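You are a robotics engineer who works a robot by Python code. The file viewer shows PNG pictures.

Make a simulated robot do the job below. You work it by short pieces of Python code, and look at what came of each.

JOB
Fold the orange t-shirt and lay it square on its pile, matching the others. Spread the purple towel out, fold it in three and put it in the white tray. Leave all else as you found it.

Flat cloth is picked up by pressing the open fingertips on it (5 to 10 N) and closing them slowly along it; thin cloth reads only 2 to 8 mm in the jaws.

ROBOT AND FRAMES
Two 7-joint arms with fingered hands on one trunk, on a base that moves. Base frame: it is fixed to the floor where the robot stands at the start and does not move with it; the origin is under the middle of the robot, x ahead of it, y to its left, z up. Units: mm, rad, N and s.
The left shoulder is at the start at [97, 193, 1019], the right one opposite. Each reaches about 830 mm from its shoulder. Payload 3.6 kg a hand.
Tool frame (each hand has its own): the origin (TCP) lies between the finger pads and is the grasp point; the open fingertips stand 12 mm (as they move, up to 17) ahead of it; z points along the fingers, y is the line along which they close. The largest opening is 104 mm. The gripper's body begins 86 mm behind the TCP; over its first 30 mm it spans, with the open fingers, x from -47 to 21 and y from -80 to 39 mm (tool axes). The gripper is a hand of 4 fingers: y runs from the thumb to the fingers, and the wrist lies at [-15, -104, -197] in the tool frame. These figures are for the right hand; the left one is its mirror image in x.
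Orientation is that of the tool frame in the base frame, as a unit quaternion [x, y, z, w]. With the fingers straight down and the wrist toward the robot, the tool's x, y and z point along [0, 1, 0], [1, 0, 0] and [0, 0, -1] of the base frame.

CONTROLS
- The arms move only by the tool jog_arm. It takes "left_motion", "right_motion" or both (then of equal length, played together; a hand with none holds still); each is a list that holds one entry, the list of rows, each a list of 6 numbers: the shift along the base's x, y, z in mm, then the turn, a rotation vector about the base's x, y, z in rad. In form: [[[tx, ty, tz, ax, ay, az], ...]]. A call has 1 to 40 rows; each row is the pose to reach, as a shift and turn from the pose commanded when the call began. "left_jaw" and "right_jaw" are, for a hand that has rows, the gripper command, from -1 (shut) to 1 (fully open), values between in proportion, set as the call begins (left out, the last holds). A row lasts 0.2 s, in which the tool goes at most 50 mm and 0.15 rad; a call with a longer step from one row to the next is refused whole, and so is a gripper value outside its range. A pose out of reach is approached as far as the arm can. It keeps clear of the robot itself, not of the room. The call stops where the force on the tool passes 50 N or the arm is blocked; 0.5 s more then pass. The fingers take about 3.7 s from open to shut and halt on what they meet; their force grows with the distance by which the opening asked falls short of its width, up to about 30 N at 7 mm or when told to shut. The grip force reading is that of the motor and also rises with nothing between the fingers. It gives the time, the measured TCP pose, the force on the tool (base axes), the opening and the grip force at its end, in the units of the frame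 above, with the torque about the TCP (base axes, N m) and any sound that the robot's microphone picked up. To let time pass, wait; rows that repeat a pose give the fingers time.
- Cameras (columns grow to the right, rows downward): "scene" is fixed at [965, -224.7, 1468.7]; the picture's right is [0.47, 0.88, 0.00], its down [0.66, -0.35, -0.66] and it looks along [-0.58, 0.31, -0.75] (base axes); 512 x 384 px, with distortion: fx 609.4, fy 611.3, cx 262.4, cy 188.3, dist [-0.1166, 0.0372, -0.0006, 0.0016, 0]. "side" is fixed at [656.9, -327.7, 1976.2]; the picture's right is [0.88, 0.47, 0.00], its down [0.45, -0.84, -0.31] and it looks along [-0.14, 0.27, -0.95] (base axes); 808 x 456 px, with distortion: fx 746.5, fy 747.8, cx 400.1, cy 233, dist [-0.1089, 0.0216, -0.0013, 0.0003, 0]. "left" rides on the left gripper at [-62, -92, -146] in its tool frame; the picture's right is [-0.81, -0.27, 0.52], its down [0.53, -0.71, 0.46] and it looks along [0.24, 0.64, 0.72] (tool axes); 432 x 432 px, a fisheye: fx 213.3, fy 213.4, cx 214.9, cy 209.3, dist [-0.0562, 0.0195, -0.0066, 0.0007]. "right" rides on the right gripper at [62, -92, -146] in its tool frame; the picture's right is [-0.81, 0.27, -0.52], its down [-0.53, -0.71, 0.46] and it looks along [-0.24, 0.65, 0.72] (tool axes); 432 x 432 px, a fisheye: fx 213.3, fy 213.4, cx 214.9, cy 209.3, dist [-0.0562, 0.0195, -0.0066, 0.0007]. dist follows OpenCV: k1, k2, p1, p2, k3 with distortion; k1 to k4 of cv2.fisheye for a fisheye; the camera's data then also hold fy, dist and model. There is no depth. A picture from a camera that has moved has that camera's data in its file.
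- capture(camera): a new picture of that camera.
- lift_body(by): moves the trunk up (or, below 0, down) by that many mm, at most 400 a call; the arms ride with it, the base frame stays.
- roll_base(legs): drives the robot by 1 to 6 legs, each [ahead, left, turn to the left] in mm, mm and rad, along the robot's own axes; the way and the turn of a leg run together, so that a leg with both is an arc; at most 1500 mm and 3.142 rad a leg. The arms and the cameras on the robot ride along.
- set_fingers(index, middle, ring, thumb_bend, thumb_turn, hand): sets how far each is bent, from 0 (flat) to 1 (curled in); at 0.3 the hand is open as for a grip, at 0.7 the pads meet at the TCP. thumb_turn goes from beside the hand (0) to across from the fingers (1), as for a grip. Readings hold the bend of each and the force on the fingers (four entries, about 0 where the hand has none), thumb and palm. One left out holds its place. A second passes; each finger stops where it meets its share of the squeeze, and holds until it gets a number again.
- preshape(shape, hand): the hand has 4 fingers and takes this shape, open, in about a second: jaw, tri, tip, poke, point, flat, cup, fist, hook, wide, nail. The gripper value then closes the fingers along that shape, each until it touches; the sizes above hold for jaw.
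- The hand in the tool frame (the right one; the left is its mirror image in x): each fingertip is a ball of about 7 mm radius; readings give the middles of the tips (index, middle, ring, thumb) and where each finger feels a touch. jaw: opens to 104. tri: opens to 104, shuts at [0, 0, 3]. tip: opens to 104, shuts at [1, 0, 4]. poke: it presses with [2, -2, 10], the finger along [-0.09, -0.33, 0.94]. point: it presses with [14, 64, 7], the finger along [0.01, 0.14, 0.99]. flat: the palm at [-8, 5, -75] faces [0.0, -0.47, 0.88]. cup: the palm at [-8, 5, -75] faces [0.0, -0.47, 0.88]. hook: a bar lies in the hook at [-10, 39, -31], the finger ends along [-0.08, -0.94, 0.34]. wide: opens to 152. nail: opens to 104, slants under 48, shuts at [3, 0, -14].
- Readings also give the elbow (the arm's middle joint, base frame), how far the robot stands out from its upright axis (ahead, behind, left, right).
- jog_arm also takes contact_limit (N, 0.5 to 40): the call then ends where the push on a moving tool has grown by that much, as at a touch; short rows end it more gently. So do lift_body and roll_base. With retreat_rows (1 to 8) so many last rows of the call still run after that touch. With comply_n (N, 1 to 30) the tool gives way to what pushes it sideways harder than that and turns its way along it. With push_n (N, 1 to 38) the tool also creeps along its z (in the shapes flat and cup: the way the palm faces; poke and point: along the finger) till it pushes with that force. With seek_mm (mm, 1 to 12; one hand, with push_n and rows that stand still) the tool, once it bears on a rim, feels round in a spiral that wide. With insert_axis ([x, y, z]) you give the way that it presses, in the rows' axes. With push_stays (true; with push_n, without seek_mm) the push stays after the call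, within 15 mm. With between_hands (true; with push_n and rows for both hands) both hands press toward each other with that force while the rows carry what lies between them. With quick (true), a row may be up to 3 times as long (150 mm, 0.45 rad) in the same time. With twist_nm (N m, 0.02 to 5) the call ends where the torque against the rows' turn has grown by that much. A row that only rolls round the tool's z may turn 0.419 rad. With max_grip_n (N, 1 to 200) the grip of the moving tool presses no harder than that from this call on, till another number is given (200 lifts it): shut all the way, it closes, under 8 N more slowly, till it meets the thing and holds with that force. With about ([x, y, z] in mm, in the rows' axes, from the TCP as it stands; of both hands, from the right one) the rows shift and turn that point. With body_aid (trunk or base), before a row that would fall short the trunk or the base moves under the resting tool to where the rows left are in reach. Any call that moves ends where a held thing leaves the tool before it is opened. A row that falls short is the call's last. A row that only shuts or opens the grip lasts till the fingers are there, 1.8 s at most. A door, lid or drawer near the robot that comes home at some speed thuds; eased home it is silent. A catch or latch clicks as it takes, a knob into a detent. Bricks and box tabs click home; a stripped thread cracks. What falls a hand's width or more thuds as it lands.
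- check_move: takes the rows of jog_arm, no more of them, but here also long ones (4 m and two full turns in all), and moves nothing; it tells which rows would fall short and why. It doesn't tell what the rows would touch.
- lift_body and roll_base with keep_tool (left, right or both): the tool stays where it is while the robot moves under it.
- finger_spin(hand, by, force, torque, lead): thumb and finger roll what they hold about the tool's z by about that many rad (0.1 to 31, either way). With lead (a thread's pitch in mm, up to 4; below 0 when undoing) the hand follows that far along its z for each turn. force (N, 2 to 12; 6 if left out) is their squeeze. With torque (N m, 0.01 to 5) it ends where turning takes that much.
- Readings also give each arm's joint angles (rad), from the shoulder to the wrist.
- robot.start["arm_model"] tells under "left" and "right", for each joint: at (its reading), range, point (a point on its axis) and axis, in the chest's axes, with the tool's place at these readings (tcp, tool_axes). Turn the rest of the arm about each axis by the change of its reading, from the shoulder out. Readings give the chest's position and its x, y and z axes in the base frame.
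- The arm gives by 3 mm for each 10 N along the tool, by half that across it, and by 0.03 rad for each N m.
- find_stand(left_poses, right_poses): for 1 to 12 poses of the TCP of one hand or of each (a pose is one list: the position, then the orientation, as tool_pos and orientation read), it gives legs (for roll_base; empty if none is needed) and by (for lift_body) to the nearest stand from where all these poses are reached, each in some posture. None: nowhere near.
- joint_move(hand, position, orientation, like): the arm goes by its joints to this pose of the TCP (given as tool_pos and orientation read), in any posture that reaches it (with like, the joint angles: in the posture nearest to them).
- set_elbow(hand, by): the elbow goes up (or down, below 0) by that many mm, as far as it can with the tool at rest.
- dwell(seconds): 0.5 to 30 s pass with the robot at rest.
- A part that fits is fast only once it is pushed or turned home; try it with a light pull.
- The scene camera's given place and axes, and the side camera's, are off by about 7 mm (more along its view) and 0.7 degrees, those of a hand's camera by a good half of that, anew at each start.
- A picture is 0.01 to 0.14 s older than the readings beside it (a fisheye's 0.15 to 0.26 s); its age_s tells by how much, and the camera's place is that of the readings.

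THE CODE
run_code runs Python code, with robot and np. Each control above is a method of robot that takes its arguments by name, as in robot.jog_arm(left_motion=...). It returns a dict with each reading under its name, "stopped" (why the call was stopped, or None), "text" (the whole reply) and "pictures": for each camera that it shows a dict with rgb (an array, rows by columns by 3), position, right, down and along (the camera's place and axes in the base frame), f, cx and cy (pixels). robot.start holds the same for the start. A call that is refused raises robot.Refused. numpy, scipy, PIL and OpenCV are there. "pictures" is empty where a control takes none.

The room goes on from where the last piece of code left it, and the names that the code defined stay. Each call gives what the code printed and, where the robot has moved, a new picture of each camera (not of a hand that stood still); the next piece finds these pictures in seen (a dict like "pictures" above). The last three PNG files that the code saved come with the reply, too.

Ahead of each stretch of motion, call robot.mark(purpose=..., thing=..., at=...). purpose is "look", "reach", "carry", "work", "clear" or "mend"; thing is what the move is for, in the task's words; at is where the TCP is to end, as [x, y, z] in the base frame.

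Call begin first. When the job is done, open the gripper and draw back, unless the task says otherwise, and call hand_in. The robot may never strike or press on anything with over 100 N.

Request:
begin()

```text
The code runs in /workdir/runs/start0.
time: 0.0
left_tool_pos: [559.4, 142.4, 1022.9]
left_orientation: [0.707, 0.707, 0.0, 0.001]
left_force: [0.0, 0.0, 0.0]
left_moment: [0.0, 0.0, 0.0]
left_gripper_width: 103.7
left_gripper_force: 0.1
left_shape: jaw
left_bend: [0.3, 0.3, 0.3, 0.3, 0.97]
left_finger forces: [0.0, 0.0, 0.0, 0.0, 0.0, 0.0]
left_fingertips: [[-5.6, 57.6, 3.3], [11.1, 58.6, 3.6], [28.1, 60.1, -0.2], [-0.4, -58.9, 2.0]]
left_joint angles: [2.457, 0.75, -1.216, 1.833, 1.304, -1.71, 1.012]
left_elbow: [334.0, 385.0, 1088.0]
right_tool_pos: [412.7, -346.4, 964.3]
right_orientation: [0.707, 0.707, -0.001, -0.001]
right_force: [0.0, 0.0, 0.0]
right_moment: [0.0, 0.0, 0.0]
right_gripper_width: 103.7
right_gripper_force: 0.0
right_shape: jaw
right_bend: [0.3, 0.3, 0.3, 0.3, 0.97]
right_finger forces: [0.1, 0.1, 0.1, 0.0, 0.0, 0.0]
right_fingertips: [[6.1, 57.7, 3.3], [-10.8, 59.1, 4.4], [-28.8, 59.3, -0.2], [0.1, -58.6, 2.4]]
right_joint angles: [1.133, 2.25, -0.325, 2.274, 1.883, -0.794, 0.515]
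right_elbow: [33.0, -441.0, 1199.0]
trunk travel left (down, up): [-246.0, 290.0]
robot x, y, heading: [0.7, 1.3, -0.002]
stands out: [640.0, 290.0, 460.0, 520.0]
chest position: [80.8, -0.0, 1031.1]
chest axes: [[0.7993, 0.0, -0.6009], [0.0, 1.0, 0.0], [0.6009, 0.0, 0.7993]]
at 0 s; pictures: scene, right, left, side
```

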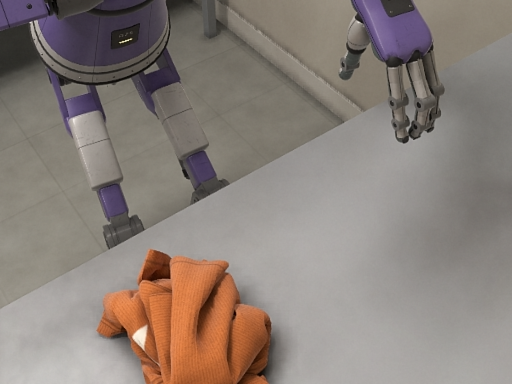

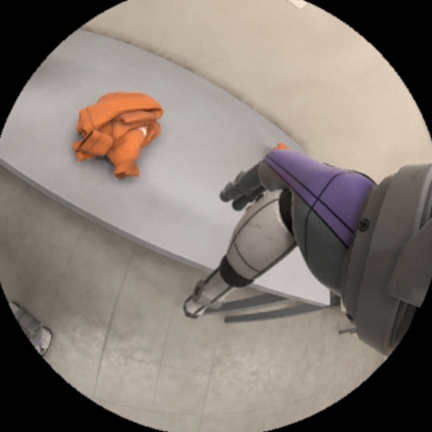

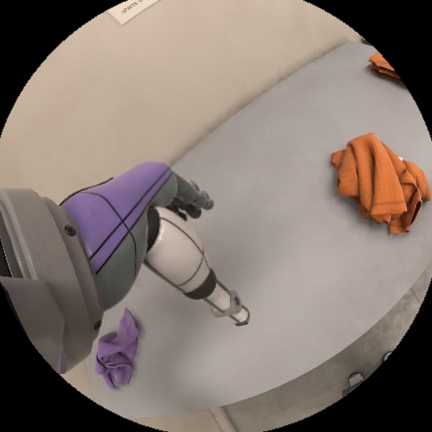

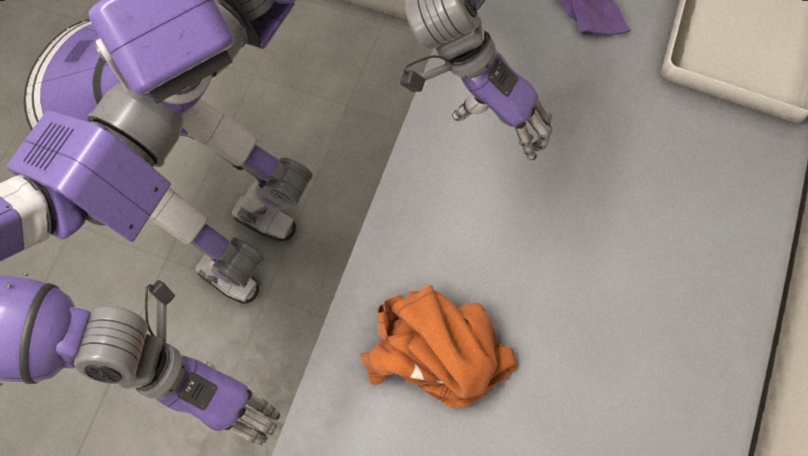

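```python
import cv2, json
from PIL import Image
print(robot.start.keys())
for k,v in robot.start['pictures'].items():
    print(k,{a:(b if a!='rgb' else b.shape) for a,b in v.items()})
print(robot.start['arm_model'])
P=robot.start['pictures']
for k in ['left','right','side']:
    im=P[k]['rgb']
    s=2 if k=='side' else 3
    Image.fromarray(im).resize((im.shape[1]*s,im.shape[0]*s),Image.LANCZOS).save(f'{k}_big.png')
```

```text
dict_keys(['stopped', 'text', 'time', 'left_tool_pos', 'left_orientation', 'left_force', 'left_moment', 'left_gripper_width', 'left_gripper_force', 'left_shape', 'left_bend', 'left_finger forces', 'left_fingertips', 'left_joint angles', 'left_elbow', 'right_tool_pos', 'right_orientation', 'right_force', 'right_moment', 'right_gripper_width', 'right_gripper_force', 'right_shape', 'right_bend', 'right_finger forces', 'right_fingertips', 'right_joint angles', 'right_elbow', 'trunk travel left (down, up)', 'robot x, y, heading', 'stands out', 'chest position', 'chest axes', 'pictures', 'arm_model'])
scene {'position': array([ 965. , -224.7, 1468.7]), 'right': array([0.4672, 0.8842, 0.    ]), 'down': array([ 0.6634, -0.3505, -0.6611]), 'along': array([-0.5845,  0.3088, -0.7503]), 'f': 609.4, 'cx': 262.4, 'cy': 188.3, 'fy': 611.3, 'dist': array([-0.1166,  0.0372, -0.0006,  0.0016,  0.    ]), 'model': 'radial', 'age_s': 0.09, 'rgb': (384, 512, 3)}
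right {'position': array([ 320.2, -283.3, 1110.8]), 'right': array([ 0.274 , -0.8105,  0.5177]), 'down': array([-0.7138, -0.5322, -0.4552]), 'along': array([ 0.6445, -0.2449, -0.7244]), 'f': 213.3, 'cx': 214.9, 'cy': 209.3, 'fy': 213.4, 'dist': array([-0.0562,  0.0195, -0.0066,  0.0007]), 'model': 'fisheye', 'age_s': 0.186, 'rgb': (432, 432, 3)}
left {'position': array([ 466.4,   80.8, 1169.6]), 'right': array([-0.2734, -0.811 , -0.5173]), 'down': array([-0.712 ,  0.5323, -0.4581]), 'along': array([ 0.6468,  0.243 , -0.7229]), 'f': 213.3, 'cx': 214.9, 'cy': 209.3, 'fy': 213.4, 'dist': array([-0.0562,  0.0195, -0.0066,  0.0007]), 'model': 'fisheye', 'age_s': 0.182, 'rgb': (432, 432, 3)}
side {'position': array([ 656.9, -327.7, 1976.2]), 'right': array([0.8826, 0.4701, 0.    ]), 'down': array([ 0.4476, -0.8403, -0.3059]), 'along': array([-0.1438,  0.27  , -0.9521]), 'f': 746.5, 'cx': 400.1, 'cy': 233.0, 'fy': 747.8, 'dist': array([-0.1089,  0.0216, -0.0013,  0.0003,  0.    ]), 'model': 'radial', 'age_s': 0.051, 'rgb': (456, 808, 3)}
{'left': {'at': [2.45777, 0.75014, -1.21684, 1.83312, 1.30376, -1.71007, 1.01299], 'range': [[-1.15192, 2.96706], [-0.40143, 2.56563], [-2.56563, 2.56563], [0.03491, 2.51327], [-2.86234, 2.86234], [-2.00713, 2.00713], [-3.00197, 3.00197]], 'point': [[20.0, 124.6, 0.0], [20.0, 192.6, 0.0], [63.3, 256.4, 53.1], [168.1, 385.3, 197.8], [183.2, 321.9, 269.2], [185.3, 157.5, 375.6], [238.2, 157.5, 360.5]], 'axis': [[0.0, -1.0, 0.0], [-0.7752, 0.0, 0.6317], [-0.4622, -0.6817, -0.5672], [0.8764, -0.2536, -0.4094], [-0.0107, 0.8396, -0.5431], [-0.2332, -0.5303, -0.8151], [-0.9615, 0.0002, 0.2749]], 'slides': [False, False, False, False, False, False, False], 'tcp': [387.5, 142.4, 281.1], 'tool_axes': [[-0.0001, 1.0, -0.0012], [0.7982, 0.0008, 0.6024], [0.6024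, -0.0009, -0.7982]]}, 'right': {'at': [1.13272, 2.25043, -0.32393, 2.27416, 1.88286, -0.7943, 0.5147], 'range': [[-1.15192, 2.96706], [-0.40143, 2.56563], [-2.56563, 2.56563], [0.03491, 2.51327], [-2.86234, 2.86234], [-2.00713, 2.00713], [-3.00197, 3.00197]], 'point': [[20.0, -124.6, 0.0], [20.0, -192.6, 0.0], [-33.3, -265.4, 25.0], [-139.3, -441.1, 105.2], [-62.2, -429.9, 162.4], [103.5, -361.3, 241.1], [156.3, -361.3, 225.8]], 'axis': [[0.0, -1.0, 0.0], [-0.4243, 0.0, -0.9055], [-0.5691, -0.7778, 0.2667], [-0.5326, 0.5958, 0.6011], [0.8459, 0.3505, 0.4021], [0.136, -0.8706, 0.4728], [0.9607, -0.0007, -0.2775]], 'slides': [False, False, False, False, False, False, False], 'tcp': [305.4, -346.4, 146.0], 'tool_axes': [[0.0007, 1.0, 0.0001], [0.7998, -0.0006, 0.6002], [0.6002, -0.0003, -0.7998]]}}
at 0 s; pictures: left_big.png, right_big.png, side_big.png
```

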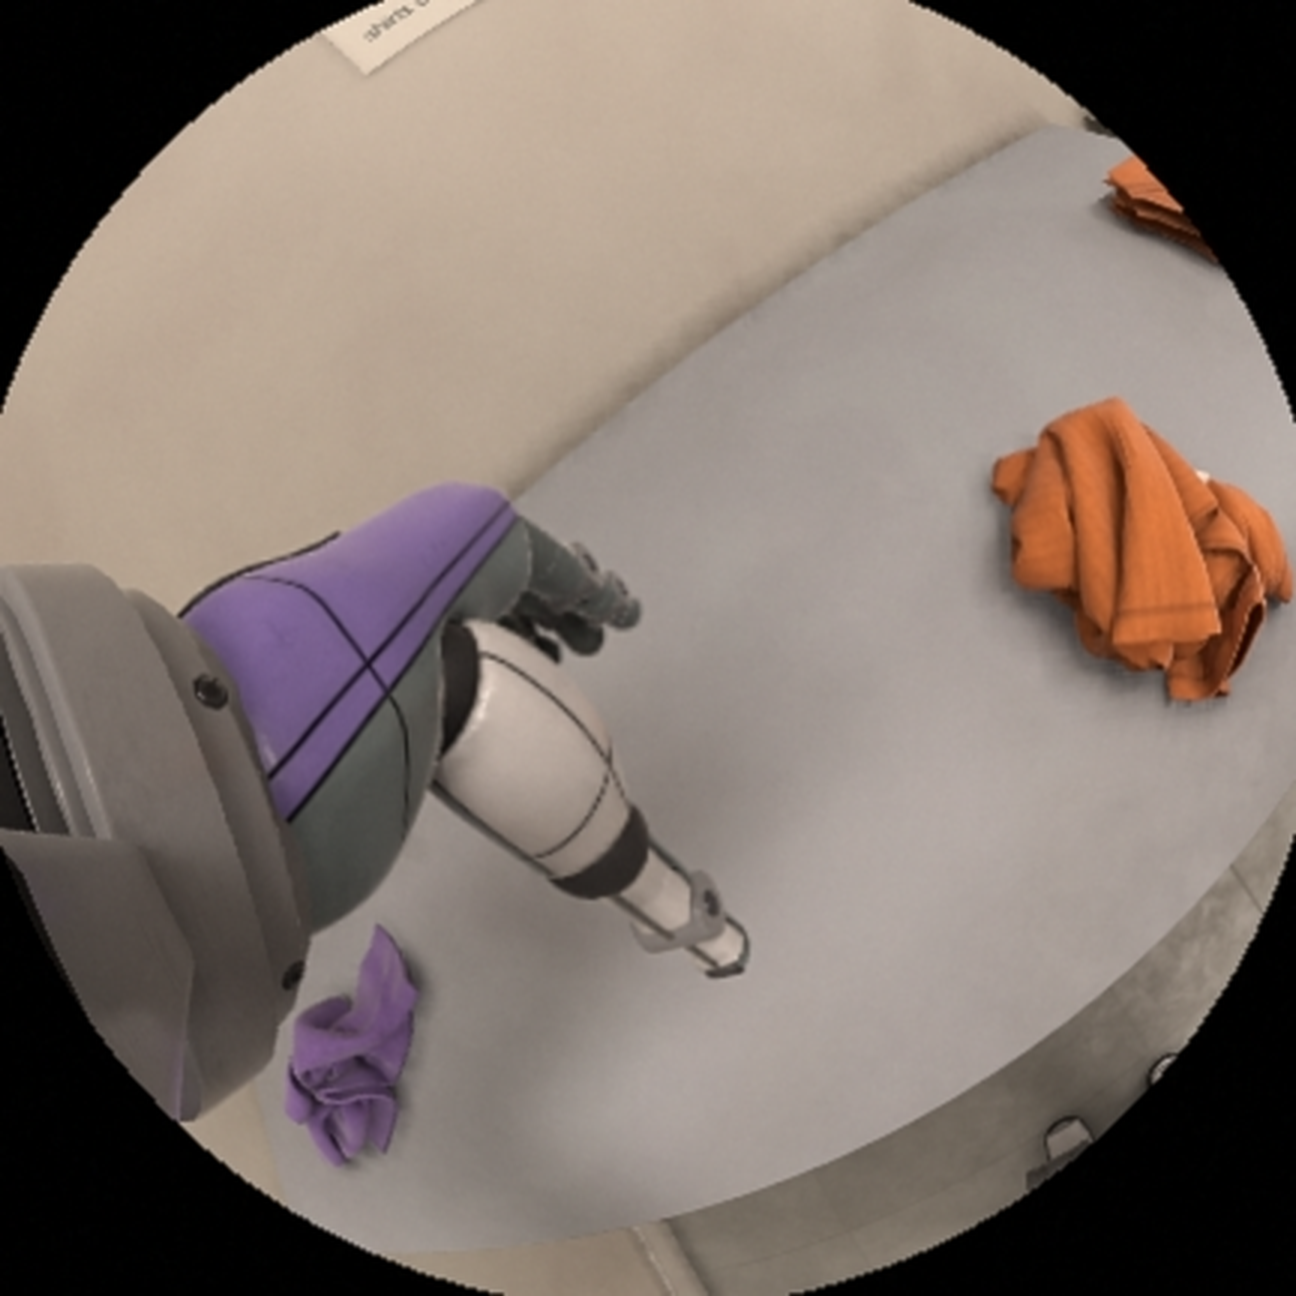

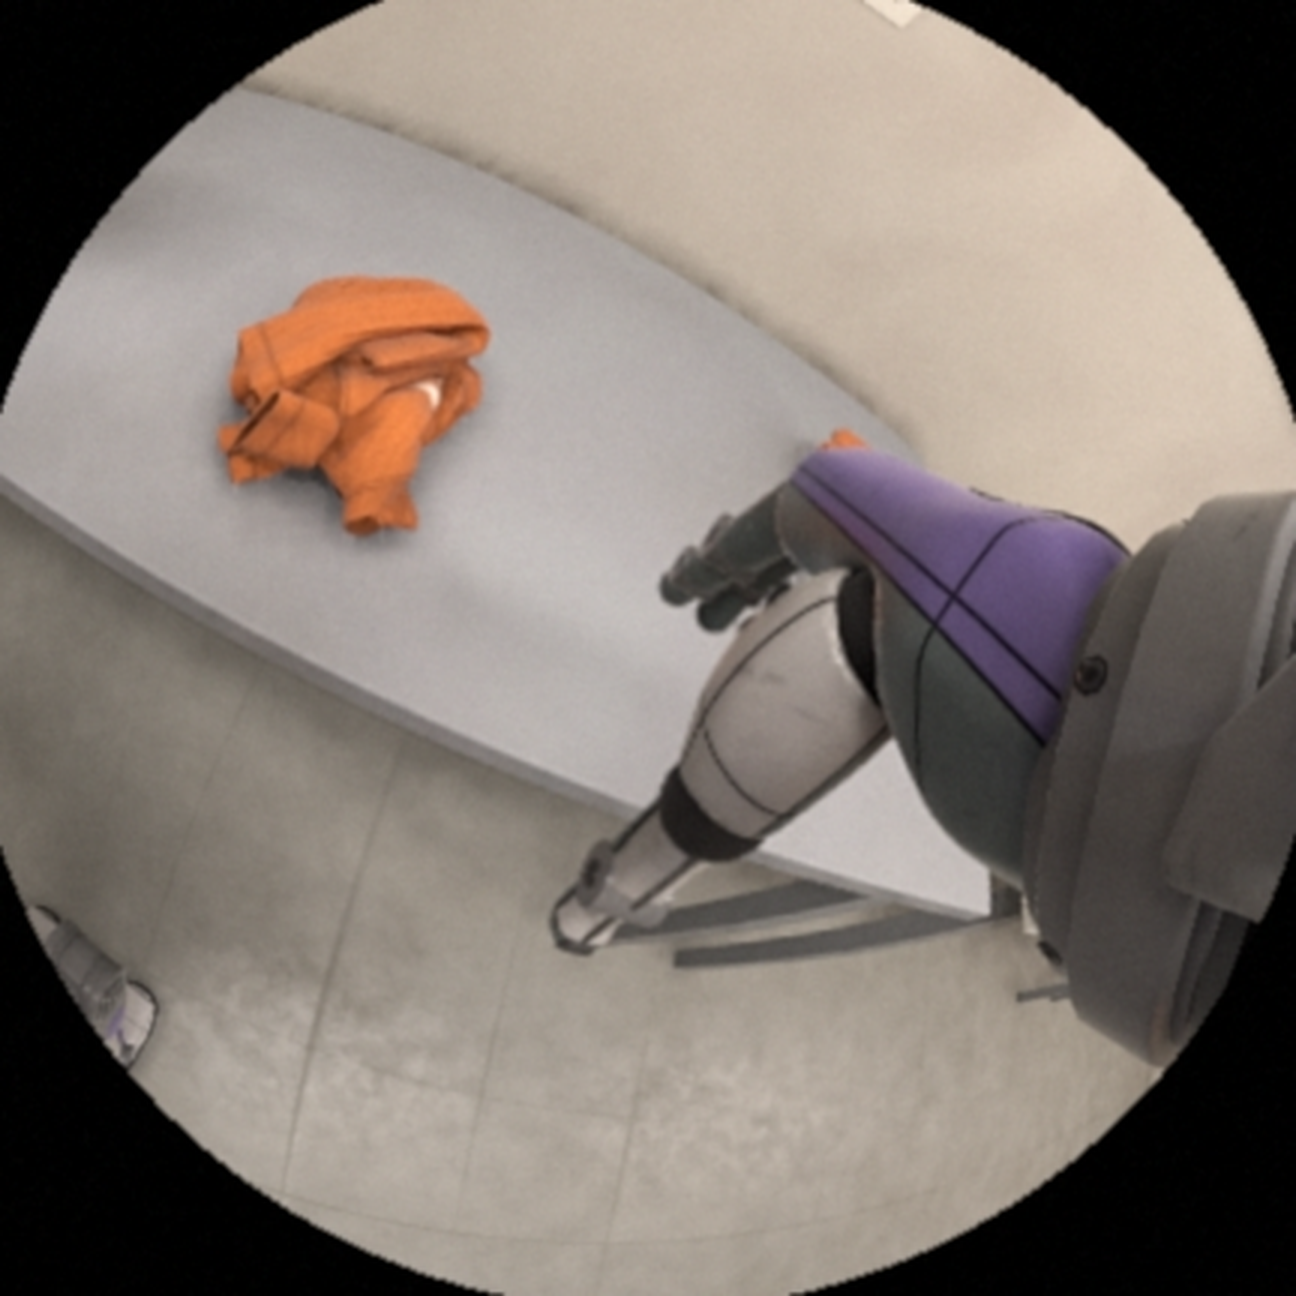

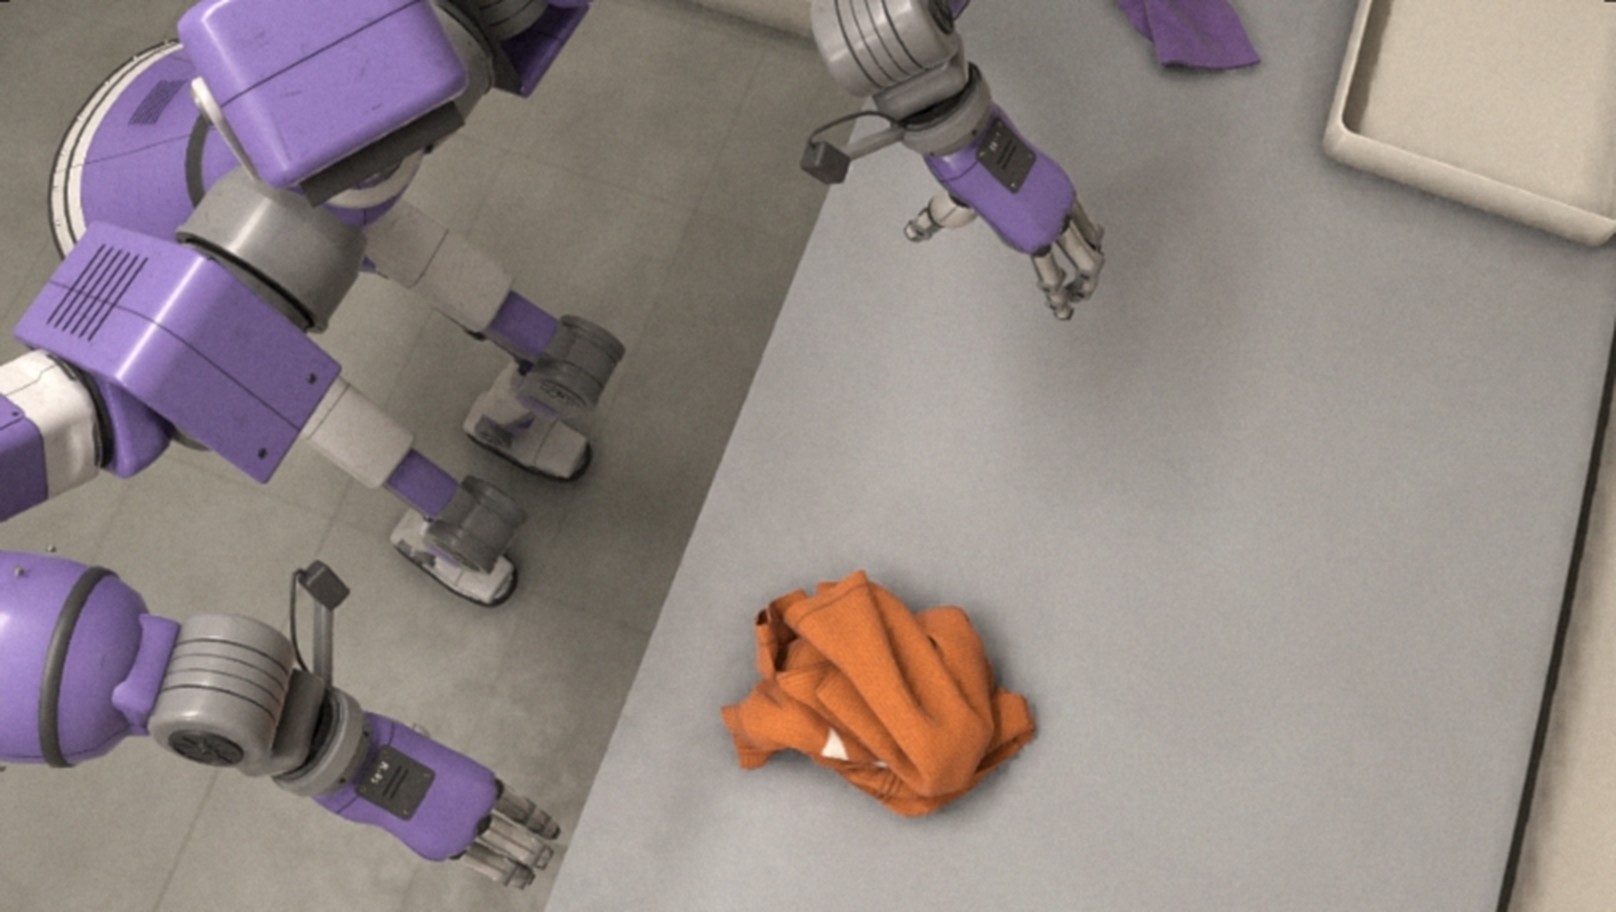

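```python
from scipy.spatial.transform import Rotation as Rot
def camR(c): 
    R=np.array([c['right'],c['down'],c['along']],float)
    u,s,vt=np.linalg.svd(R); return u@vt
def K_(c): return np.array([[c['f'],0,c['cx']],[0,c['fy'],c['cy']],[0,0,1.]])
def proj(c,X):
    X=np.asarray(X,float); sh=X.shape[:-1]; X=X.reshape(-1,3)
    p=(X-c['position'])@camR(c).T
    d=c['dist']
    if c['model']=='fisheye':
        r=np.hypot(p[:,0],p[:,1])+1e-9; th=np.arctan2(r,p[:,2])
        td=th*(1+d[0]*th**2+d[1]*th**4+d[2]*th**6+d[3]*th**8)
        x=td*p[:,0]/r; y=td*p[:,1]/r
        x[th>1.35]=99
    else:
        a=p[:,0]/p[:,2]; b=p[:,1]/p[:,2]; r2=a*a+b*b
        k=1+d[0]*r2+d[1]*r2**2+d[4]*r2**3
        x=a*k+2*d[2]*a*b+d[3]*(r2+2*a*a); y=b*k+d[2]*(r2+2*b*b)+2*d[3]*a*b
        x[(p[:,2]<=0)|(r2>1.2)]=99
    return np.stack([c['f']*x+c['cx'],c['fy']*y+c['cy']],-1).reshape(sh+(2,))
def ray(c,uv):
    u,v=uv; x=(u-c['cx'])/c['f']; y=(v-c['cy'])/c['fy']; d=c['dist']
    if c['model']=='fisheye':
        td=np.hypot(x,y)+1e-12; th=td
        for i in range(30): th=td/(1+d[0]*th**2+d[1]*th**4+d[2]*th**6+d[3]*th**8)
        p=np.array([np.sin(th)*x/td,np.sin(th)*y/td,np.cos(th)])
    else:
        q=cv2.undistortPoints(np.array([[[u,v]]],float),K_(c),np.array(d,float))[0,0]
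        p=np.array([q[0],q[1],1.]); p/=np.linalg.norm(p)
    return camR(c).T@p
def onz(c,uv,z):
    r=ray(c,uv); t=(z-c['position'][2])/r[2]; return c['position']+t*r
def tri(*obs):
    A=np.zeros((3,3)); b=np.zeros(3)
    for c,uv in obs:
        r=ray(c,uv); M=np.eye(3)-np.outer(r,r); A+=M; b+=M@c['position']
    X=np.linalg.solve(A,b)
    return X.round(1),[round(float(np.linalg.norm(np.cross(X-c['position'],ray(c,uv)))),1) for c,uv in obs]
def ortho(c,z,x0,x1,y0,y1,s=1.5,grid=50,name=None):
    # picture: up=+x, left=+y
    H=int((x1-x0)*s); W=int((y1-y0)*s)
    xs=x1-(np.arange(H)+.5)/s; ys=y1-(np.arange(W)+.5)/s
    X=np.stack([*np.meshgrid(xs,ys,indexing='ij'),np.full((H,W),float(z))],-1)
    uv=proj(c,X).astype(np.float32)
    im=cv2.remap(c['rgb'],uv[...,0],uv[...,1],cv2.INTER_CUBIC)
    if grid:
        ov=im.copy()
        for x in range(int(np.ceil(x0/grid))*grid,int(x1)+1,grid):
            r=int((x1-x)*s); cv2.line(ov,(0,r),(W,r),(0,255,255),1)
        for y in range(int(np.ceil(y0/grid))*grid,int(y1)+1,grid):
            q=int((y1-y)*s); cv2.line(ov,(q,0),(q,H),(0,255,255),1)
        im=cv2.addWeighted(im,.78,ov,.22,0)
        for x in range(int(np.ceil(x0/grid))*grid,int(x1)+1,grid):
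            cv2.putText(im,str(x),(2,int((x1-x)*s)-2),0,.42,(0,0,200),1)
        for y in range(int(np.ceil(y0/grid))*grid,int(y1)+1,grid):
            cv2.putText(im,str(y),(int((y1-y)*s)+2,12),0,.42,(0,0,200),1)
    if name: Image.fromarray(im).save(name)
    return im
def crop(c,u0,v0,u1,v1,s,name,grid=10):
    im=cv2.resize(c['rgb'][v0:v1,u0:u1],None,fx=s,fy=s,interpolation=cv2.INTER_CUBIC)
    if grid:
        for u in range((u0//grid+1)*grid,u1,grid):
            q=int((u-u0+.5)*s); cv2.line(im,(q,0),(q,6),(0,0,255),1)
            if u%(2*grid)==0: cv2.putText(im,str(u),(q-12,18),0,.42,(0,0,255),1)
        for v in range((v0//grid+1)*grid,v1,grid):
            q=int((v-v0+.5)*s); cv2.line(im,(0,q),(6,q),(0,0,255),1)
            if v%(2*grid)==0: cv2.putText(im,str(v),(8,q+4),0,.42,(0,0,255),1)
    if name: Image.fromarray(im).save(name)
    return im
crop(P['side'],340,270,540,420,6,'a.png')
crop(P['scene'],80,234,290,384,6,'b.png')
crop(P['right'],60,80,180,190,8,'c.png')
# table front edge from several cams
for z in (700,720,740,760,780):
    print(z,[onz(P['side'],uv,z)[:2].round() for uv in [(273,455),(415,97)]],[onz(P['scene'],uv,z)[:2].round() for uv in [(0,308),(340,124)]],[onz(P['right'],uv,z)[:2].round() for uv in [(0,159),(210,267)]])
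```

```text
700 [array([ 460., -406.]), array([361., 288.])] [array([ 393., -358.]), array([293., 293.])] [array([443., 128.]), array([ 529., -461.])]
720 [array([ 463., -405.]), array([366., 279.])] [array([ 408., -355.]), array([311., 280.])] [array([437., 108.]), array([ 519., -453.])]
740 [array([ 466., -404.]), array([370., 269.])] [array([ 422., -351.]), array([328., 266.])] [array([431.,  88.]), array([ 509., -444.])]
760 [array([ 469., -403.]), array([375., 259.])] [array([ 437., -348.]), array([346., 253.])] [array([425.,  68.]), array([ 499., -435.])]
780 [array([ 472., -401.]), array([380., 250.])] [array([ 452., -344.]), array([363., 239.])] [array([419.,  48.]), array([ 488., -427.])]
at 0 s; pictures: a.png, b.png, c.png
```

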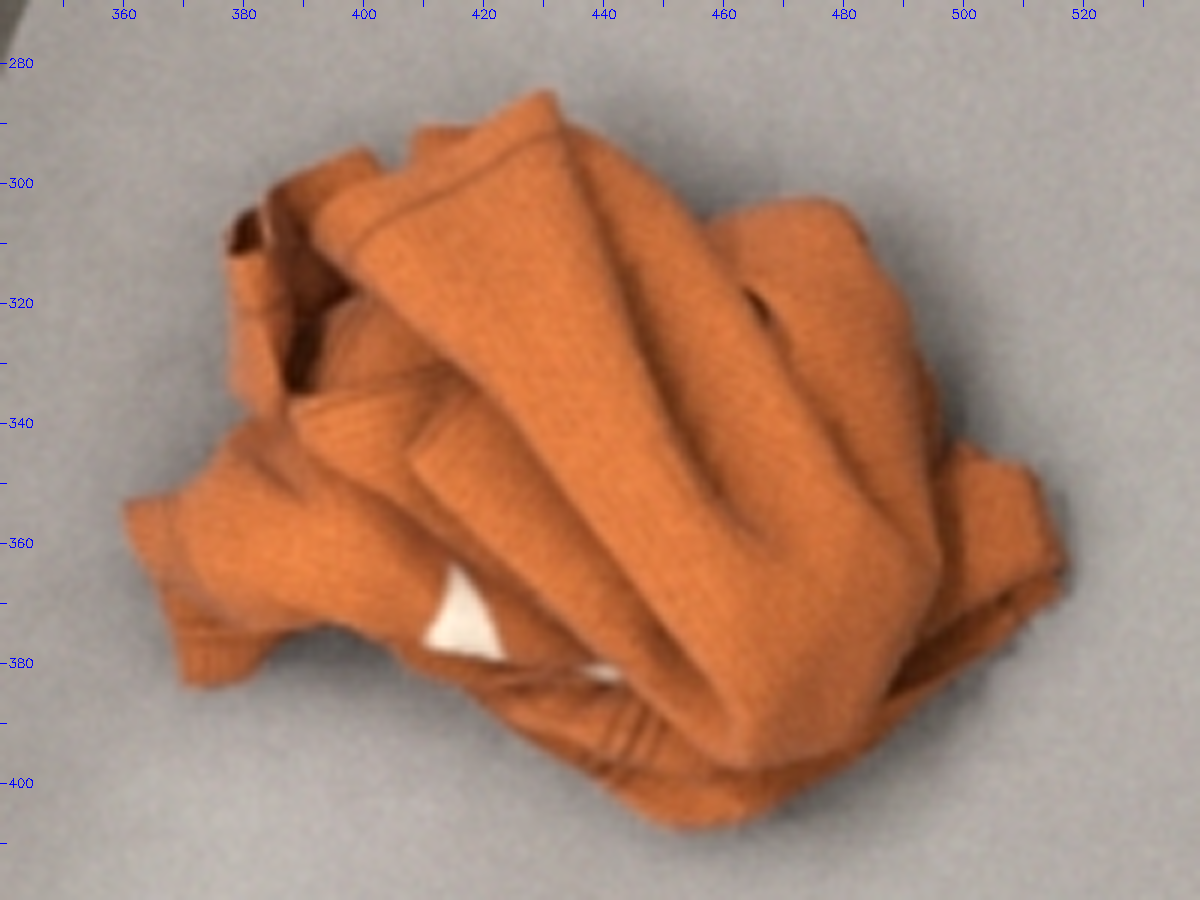

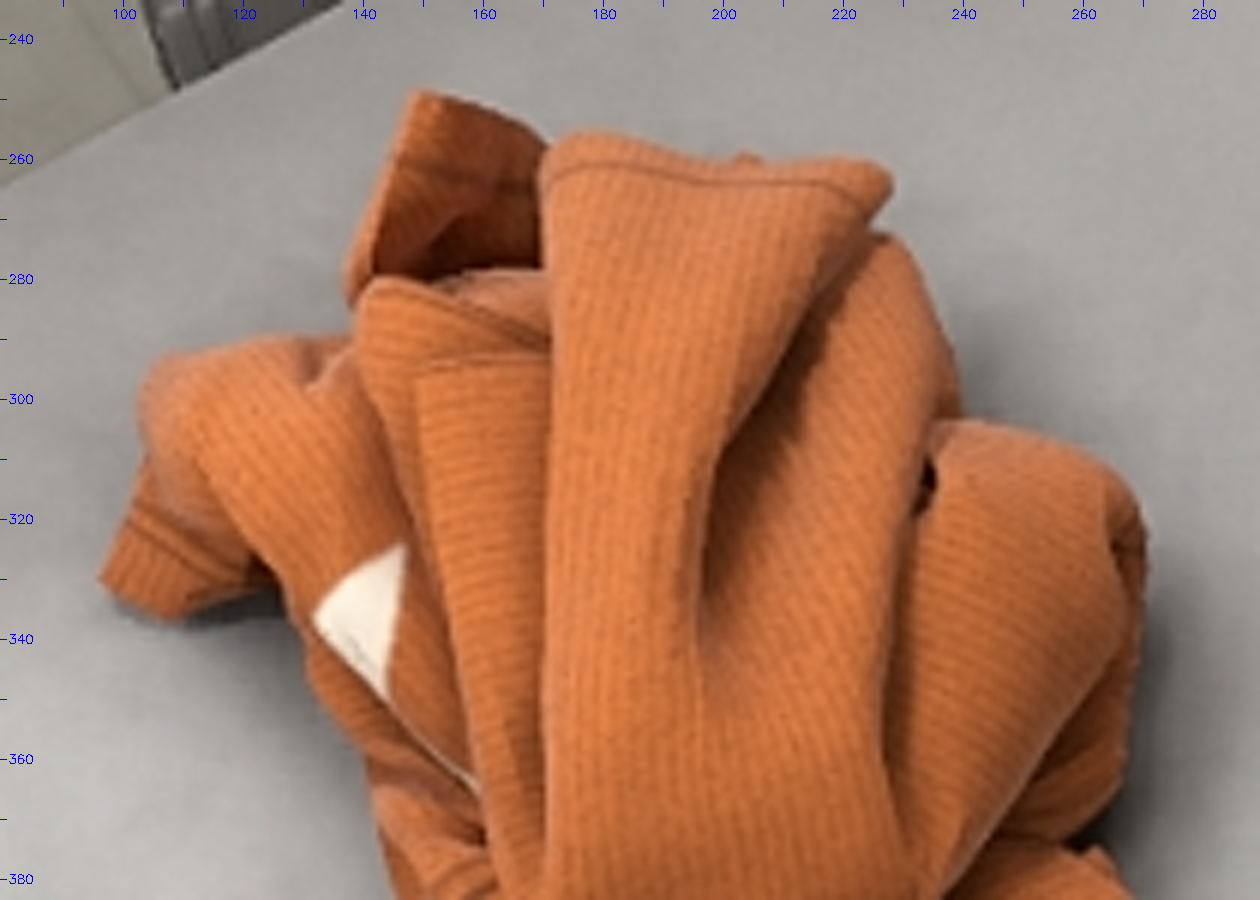

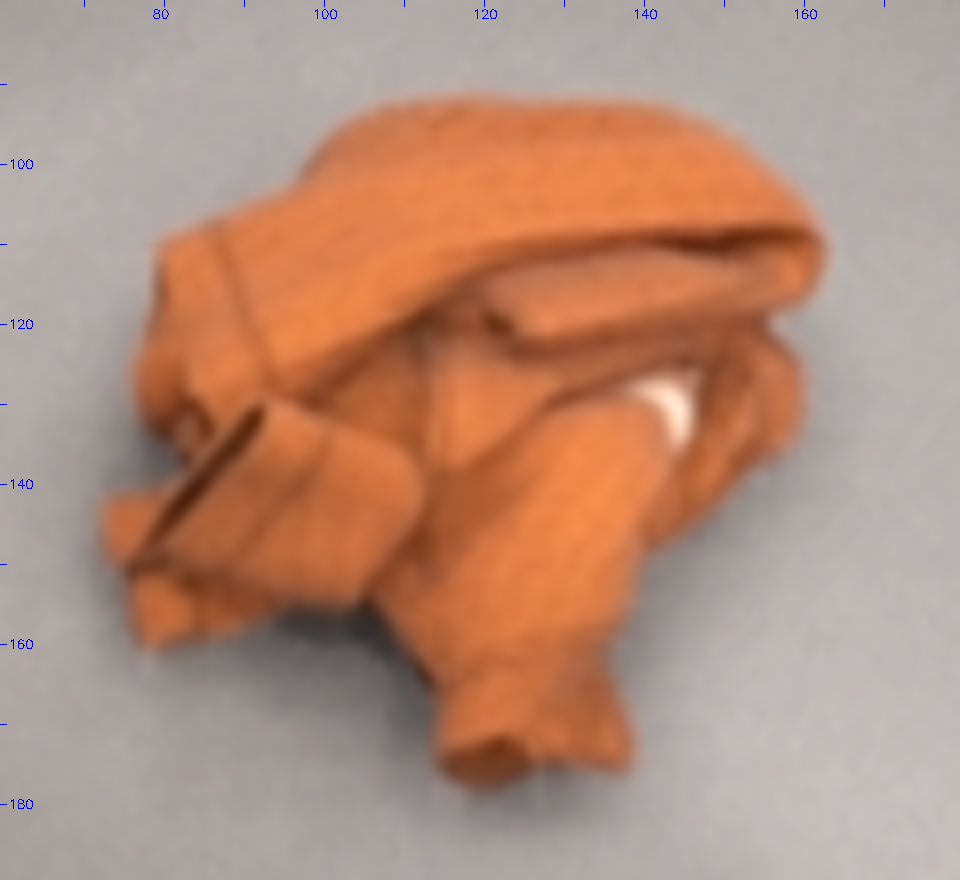

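```python
ZT=796
a=ortho(P['side'],ZT,300,1200,-900,900,s=.9,grid=100)
b=ortho(P['left'],ZT,300,1200,-900,900,s=.9,grid=100)
c=ortho(P['right'],ZT,300,1300,-1300,500,s=.9,grid=100)
Image.fromarray(a).save('a.png');Image.fromarray(b).save('b.png');Image.fromarray(c).save('c.png')
print(tri((P['side'],(430.5,285)),(P['scene'],(227.5,263)),(P['right'],(80,110))))
print(tri((P['side'],(370,383)),(P['scene'],(97,330)),(P['right'],(138,175))))
print(tri((P['side'],(415,364)),(P['scene'],(146,324))))
print(tri((P['side'],(378,311)),(P['scene'],(149,249)),(P['right'],(92,130))))
print(tri((P['side'],(408,346)),(P['scene'],(149,296)),(P['right'],(124,121))))
```

```text
(array([569.7, -62. , 853.7]), [1.3, 4.1, 3.4])
(array([ 556.1, -232.9,  808.3]), [2.3, 5.4, 5.9])
(array([ 604.2, -182.4,  852.6]), [1.7, 1.7])
(array([ 522. , -140.3,  879.4]), [2.4, 7.5, 6.6])
(array([ 583.3, -163.7,  875.4]), [1.3, 6.3, 7.6])
at 0 s; pictures: a.png, b.png, c.png
```

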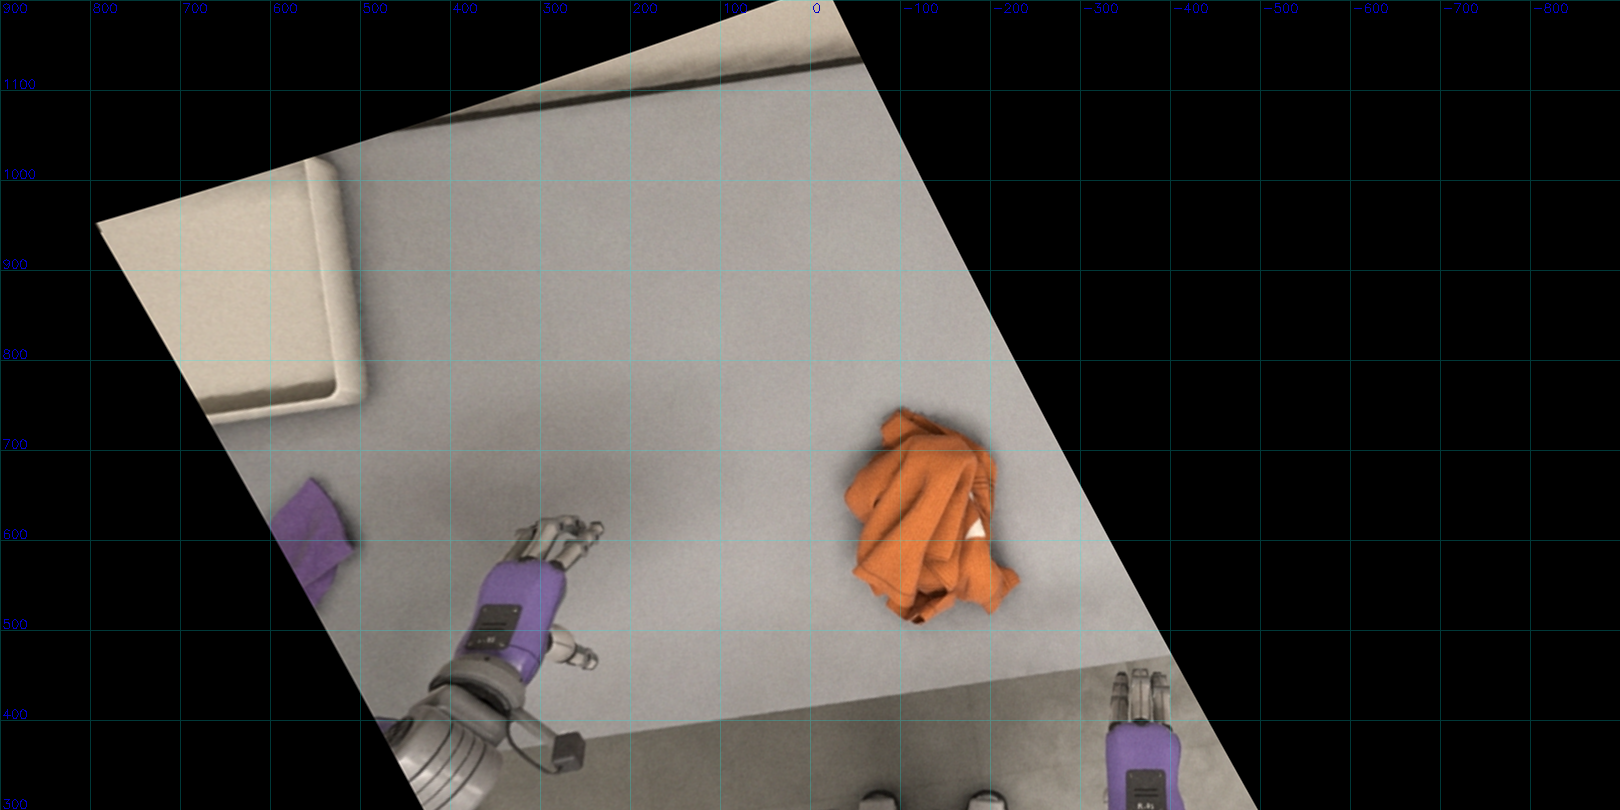

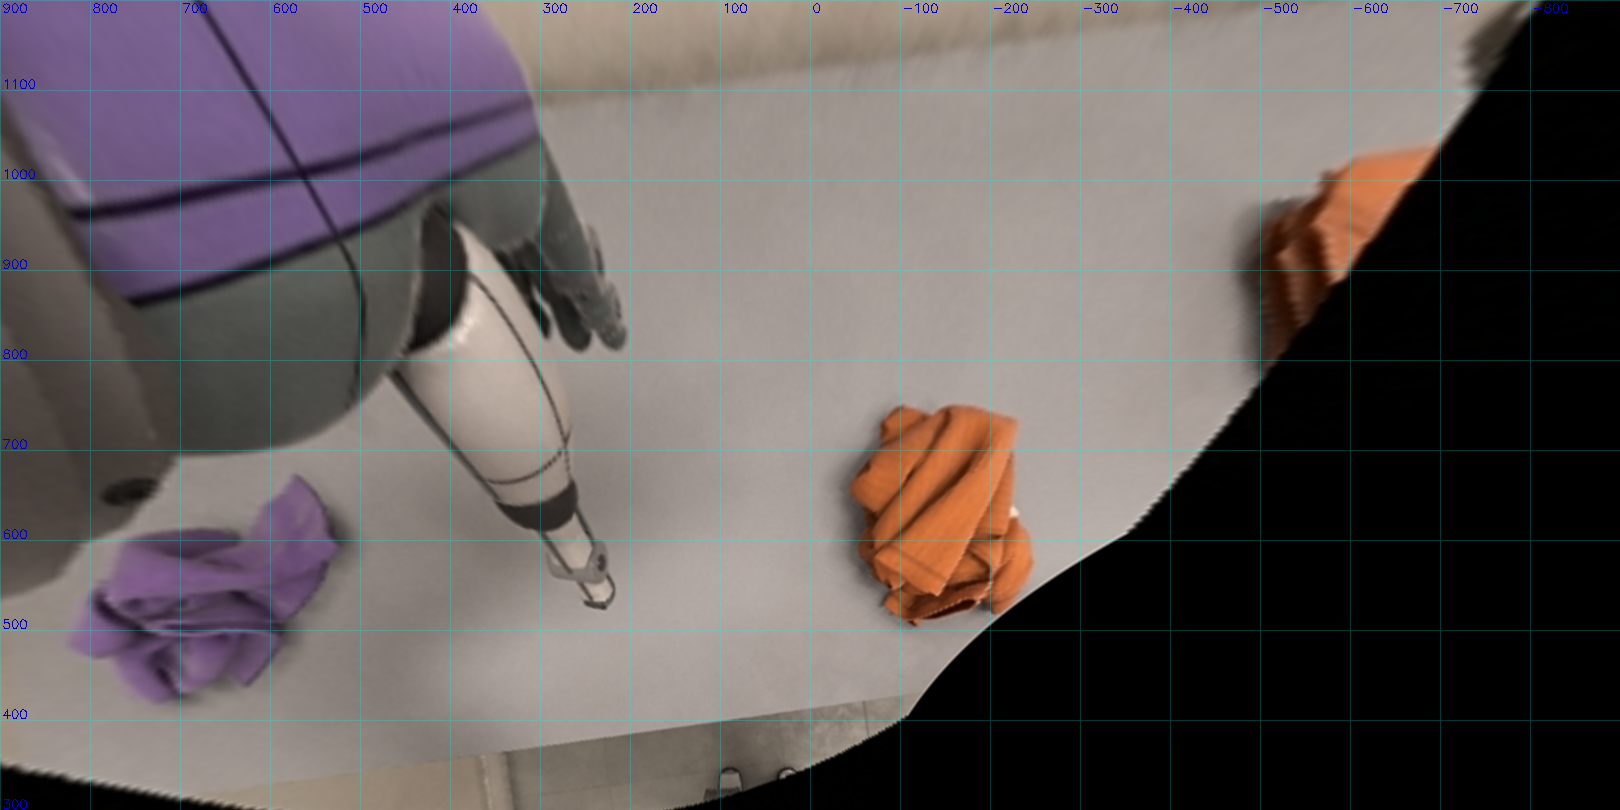

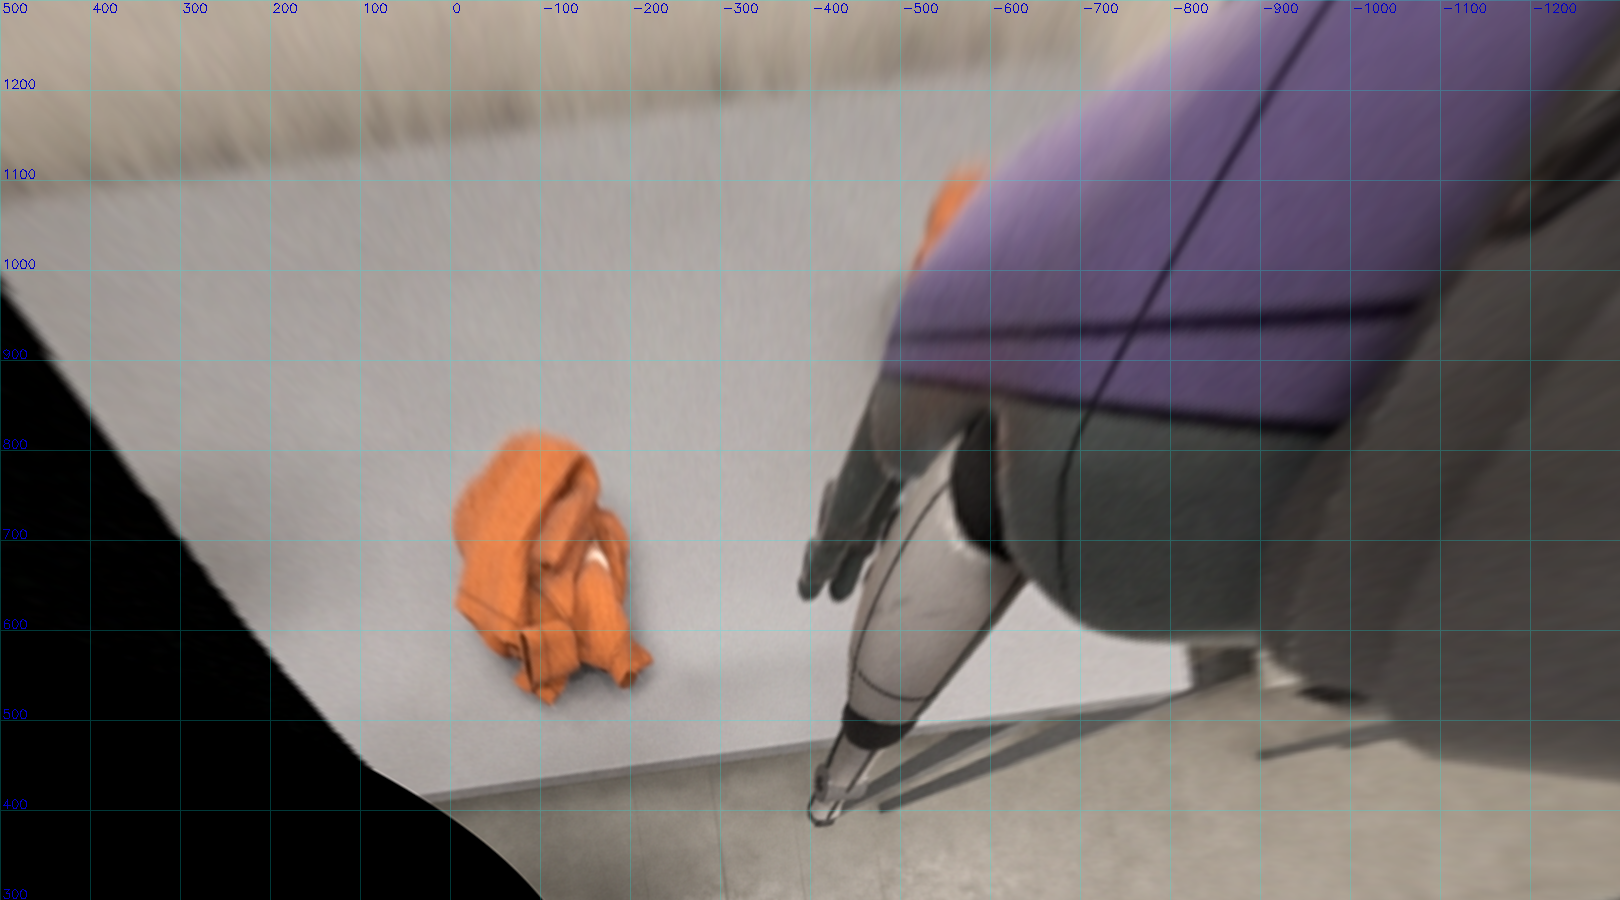

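```python
TH=0.140
U=np.array([np.cos(TH),np.sin(TH),0]); V=np.array([-np.sin(TH),np.cos(TH),0]); Z=np.array([0,0,1.])
RT=np.array([U,V,Z]).T
def T2B(p): return RT@np.asarray(p,float)
def B2T(p): return RT.T@np.asarray(p,float)
for uv in [(273,455),(415,97)]: print('front',B2T(onz(P['side'],uv,ZT)).round())
for uv in [(748,455),(806,170)]: print('back',B2T(onz(P['side'],uv,ZT)).round())
def onu(c,uv,u):
    r=ray(c,uv); t=(u-c['position']@U)/(r@U); return c['position']+t*r
print(B2T(onu(P['left'],(122,24),1130)),B2T(onu(P['right'],(301,8),1130)))
def rect(c,o,a,b,W,H,s):
    ii,jj=np.meshgrid((np.arange(int(H*s))+.5)/s,(np.arange(int(W*s))+.5)/s,indexing='ij')
    X=np.asarray(o)+jj[...,None]*np.asarray(a)+ii[...,None]*np.asarray(b)
    uv=proj(c,X).astype(np.float32)
    return cv2.remap(c['rgb'],uv[...,0],uv[...,1],cv2.INTER_CUBIC)
Image.fromarray(rect(P['left'],T2B([1130,400,1500]),-V,-Z,900,500,1.5)).save('a.png')
def top(c,z,u0,u1,v0,v1,s=1.5,grid=50,name=None):
    im=rect(c,T2B([u1,v1,z]),-V,-U,v1-v0,u1-u0,s); H,W=im.shape[:2]
    if grid:
        ov=im.copy()
        us=range(int(np.ceil(u0/grid))*grid,int(u1)+1,grid); vs=range(int(np.ceil(v0/grid))*grid,int(v1)+1,grid)
        for x in us: r=int((u1-x)*s); cv2.line(ov,(0,r),(W,r),(0,255,255),1)
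        for y in vs: q=int((v1-y)*s); cv2.line(ov,(q,0),(q,H),(0,255,255),1)
        im=cv2.addWeighted(im,.8,ov,.2,0)
        for x in us: cv2.putText(im,str(x),(2,int((u1-x)*s)-2),0,.42,(0,0,220),1)
        for y in vs: cv2.putText(im,str(y),(int((v1-y)*s)+2,12),0,.42,(0,0,220),1)
    if name: Image.fromarray(im).save(name)
    return im
top(P['left'],ZT,350,1150,-1000,1000,.8,100,'b.png')
crop(P['left'],80,295,160,400,9,'c.png')
```

```text
front [ 414. -463.  796.]
front [413. 186. 796.]
back [1111. -216.  796.]
back [1108.  294.  796.]
[1130.          -55.50172908 1279.57048068] [1130.         -415.05839377 1290.62056634]
at 0 s; pictures: a.png, b.png, c.png
```

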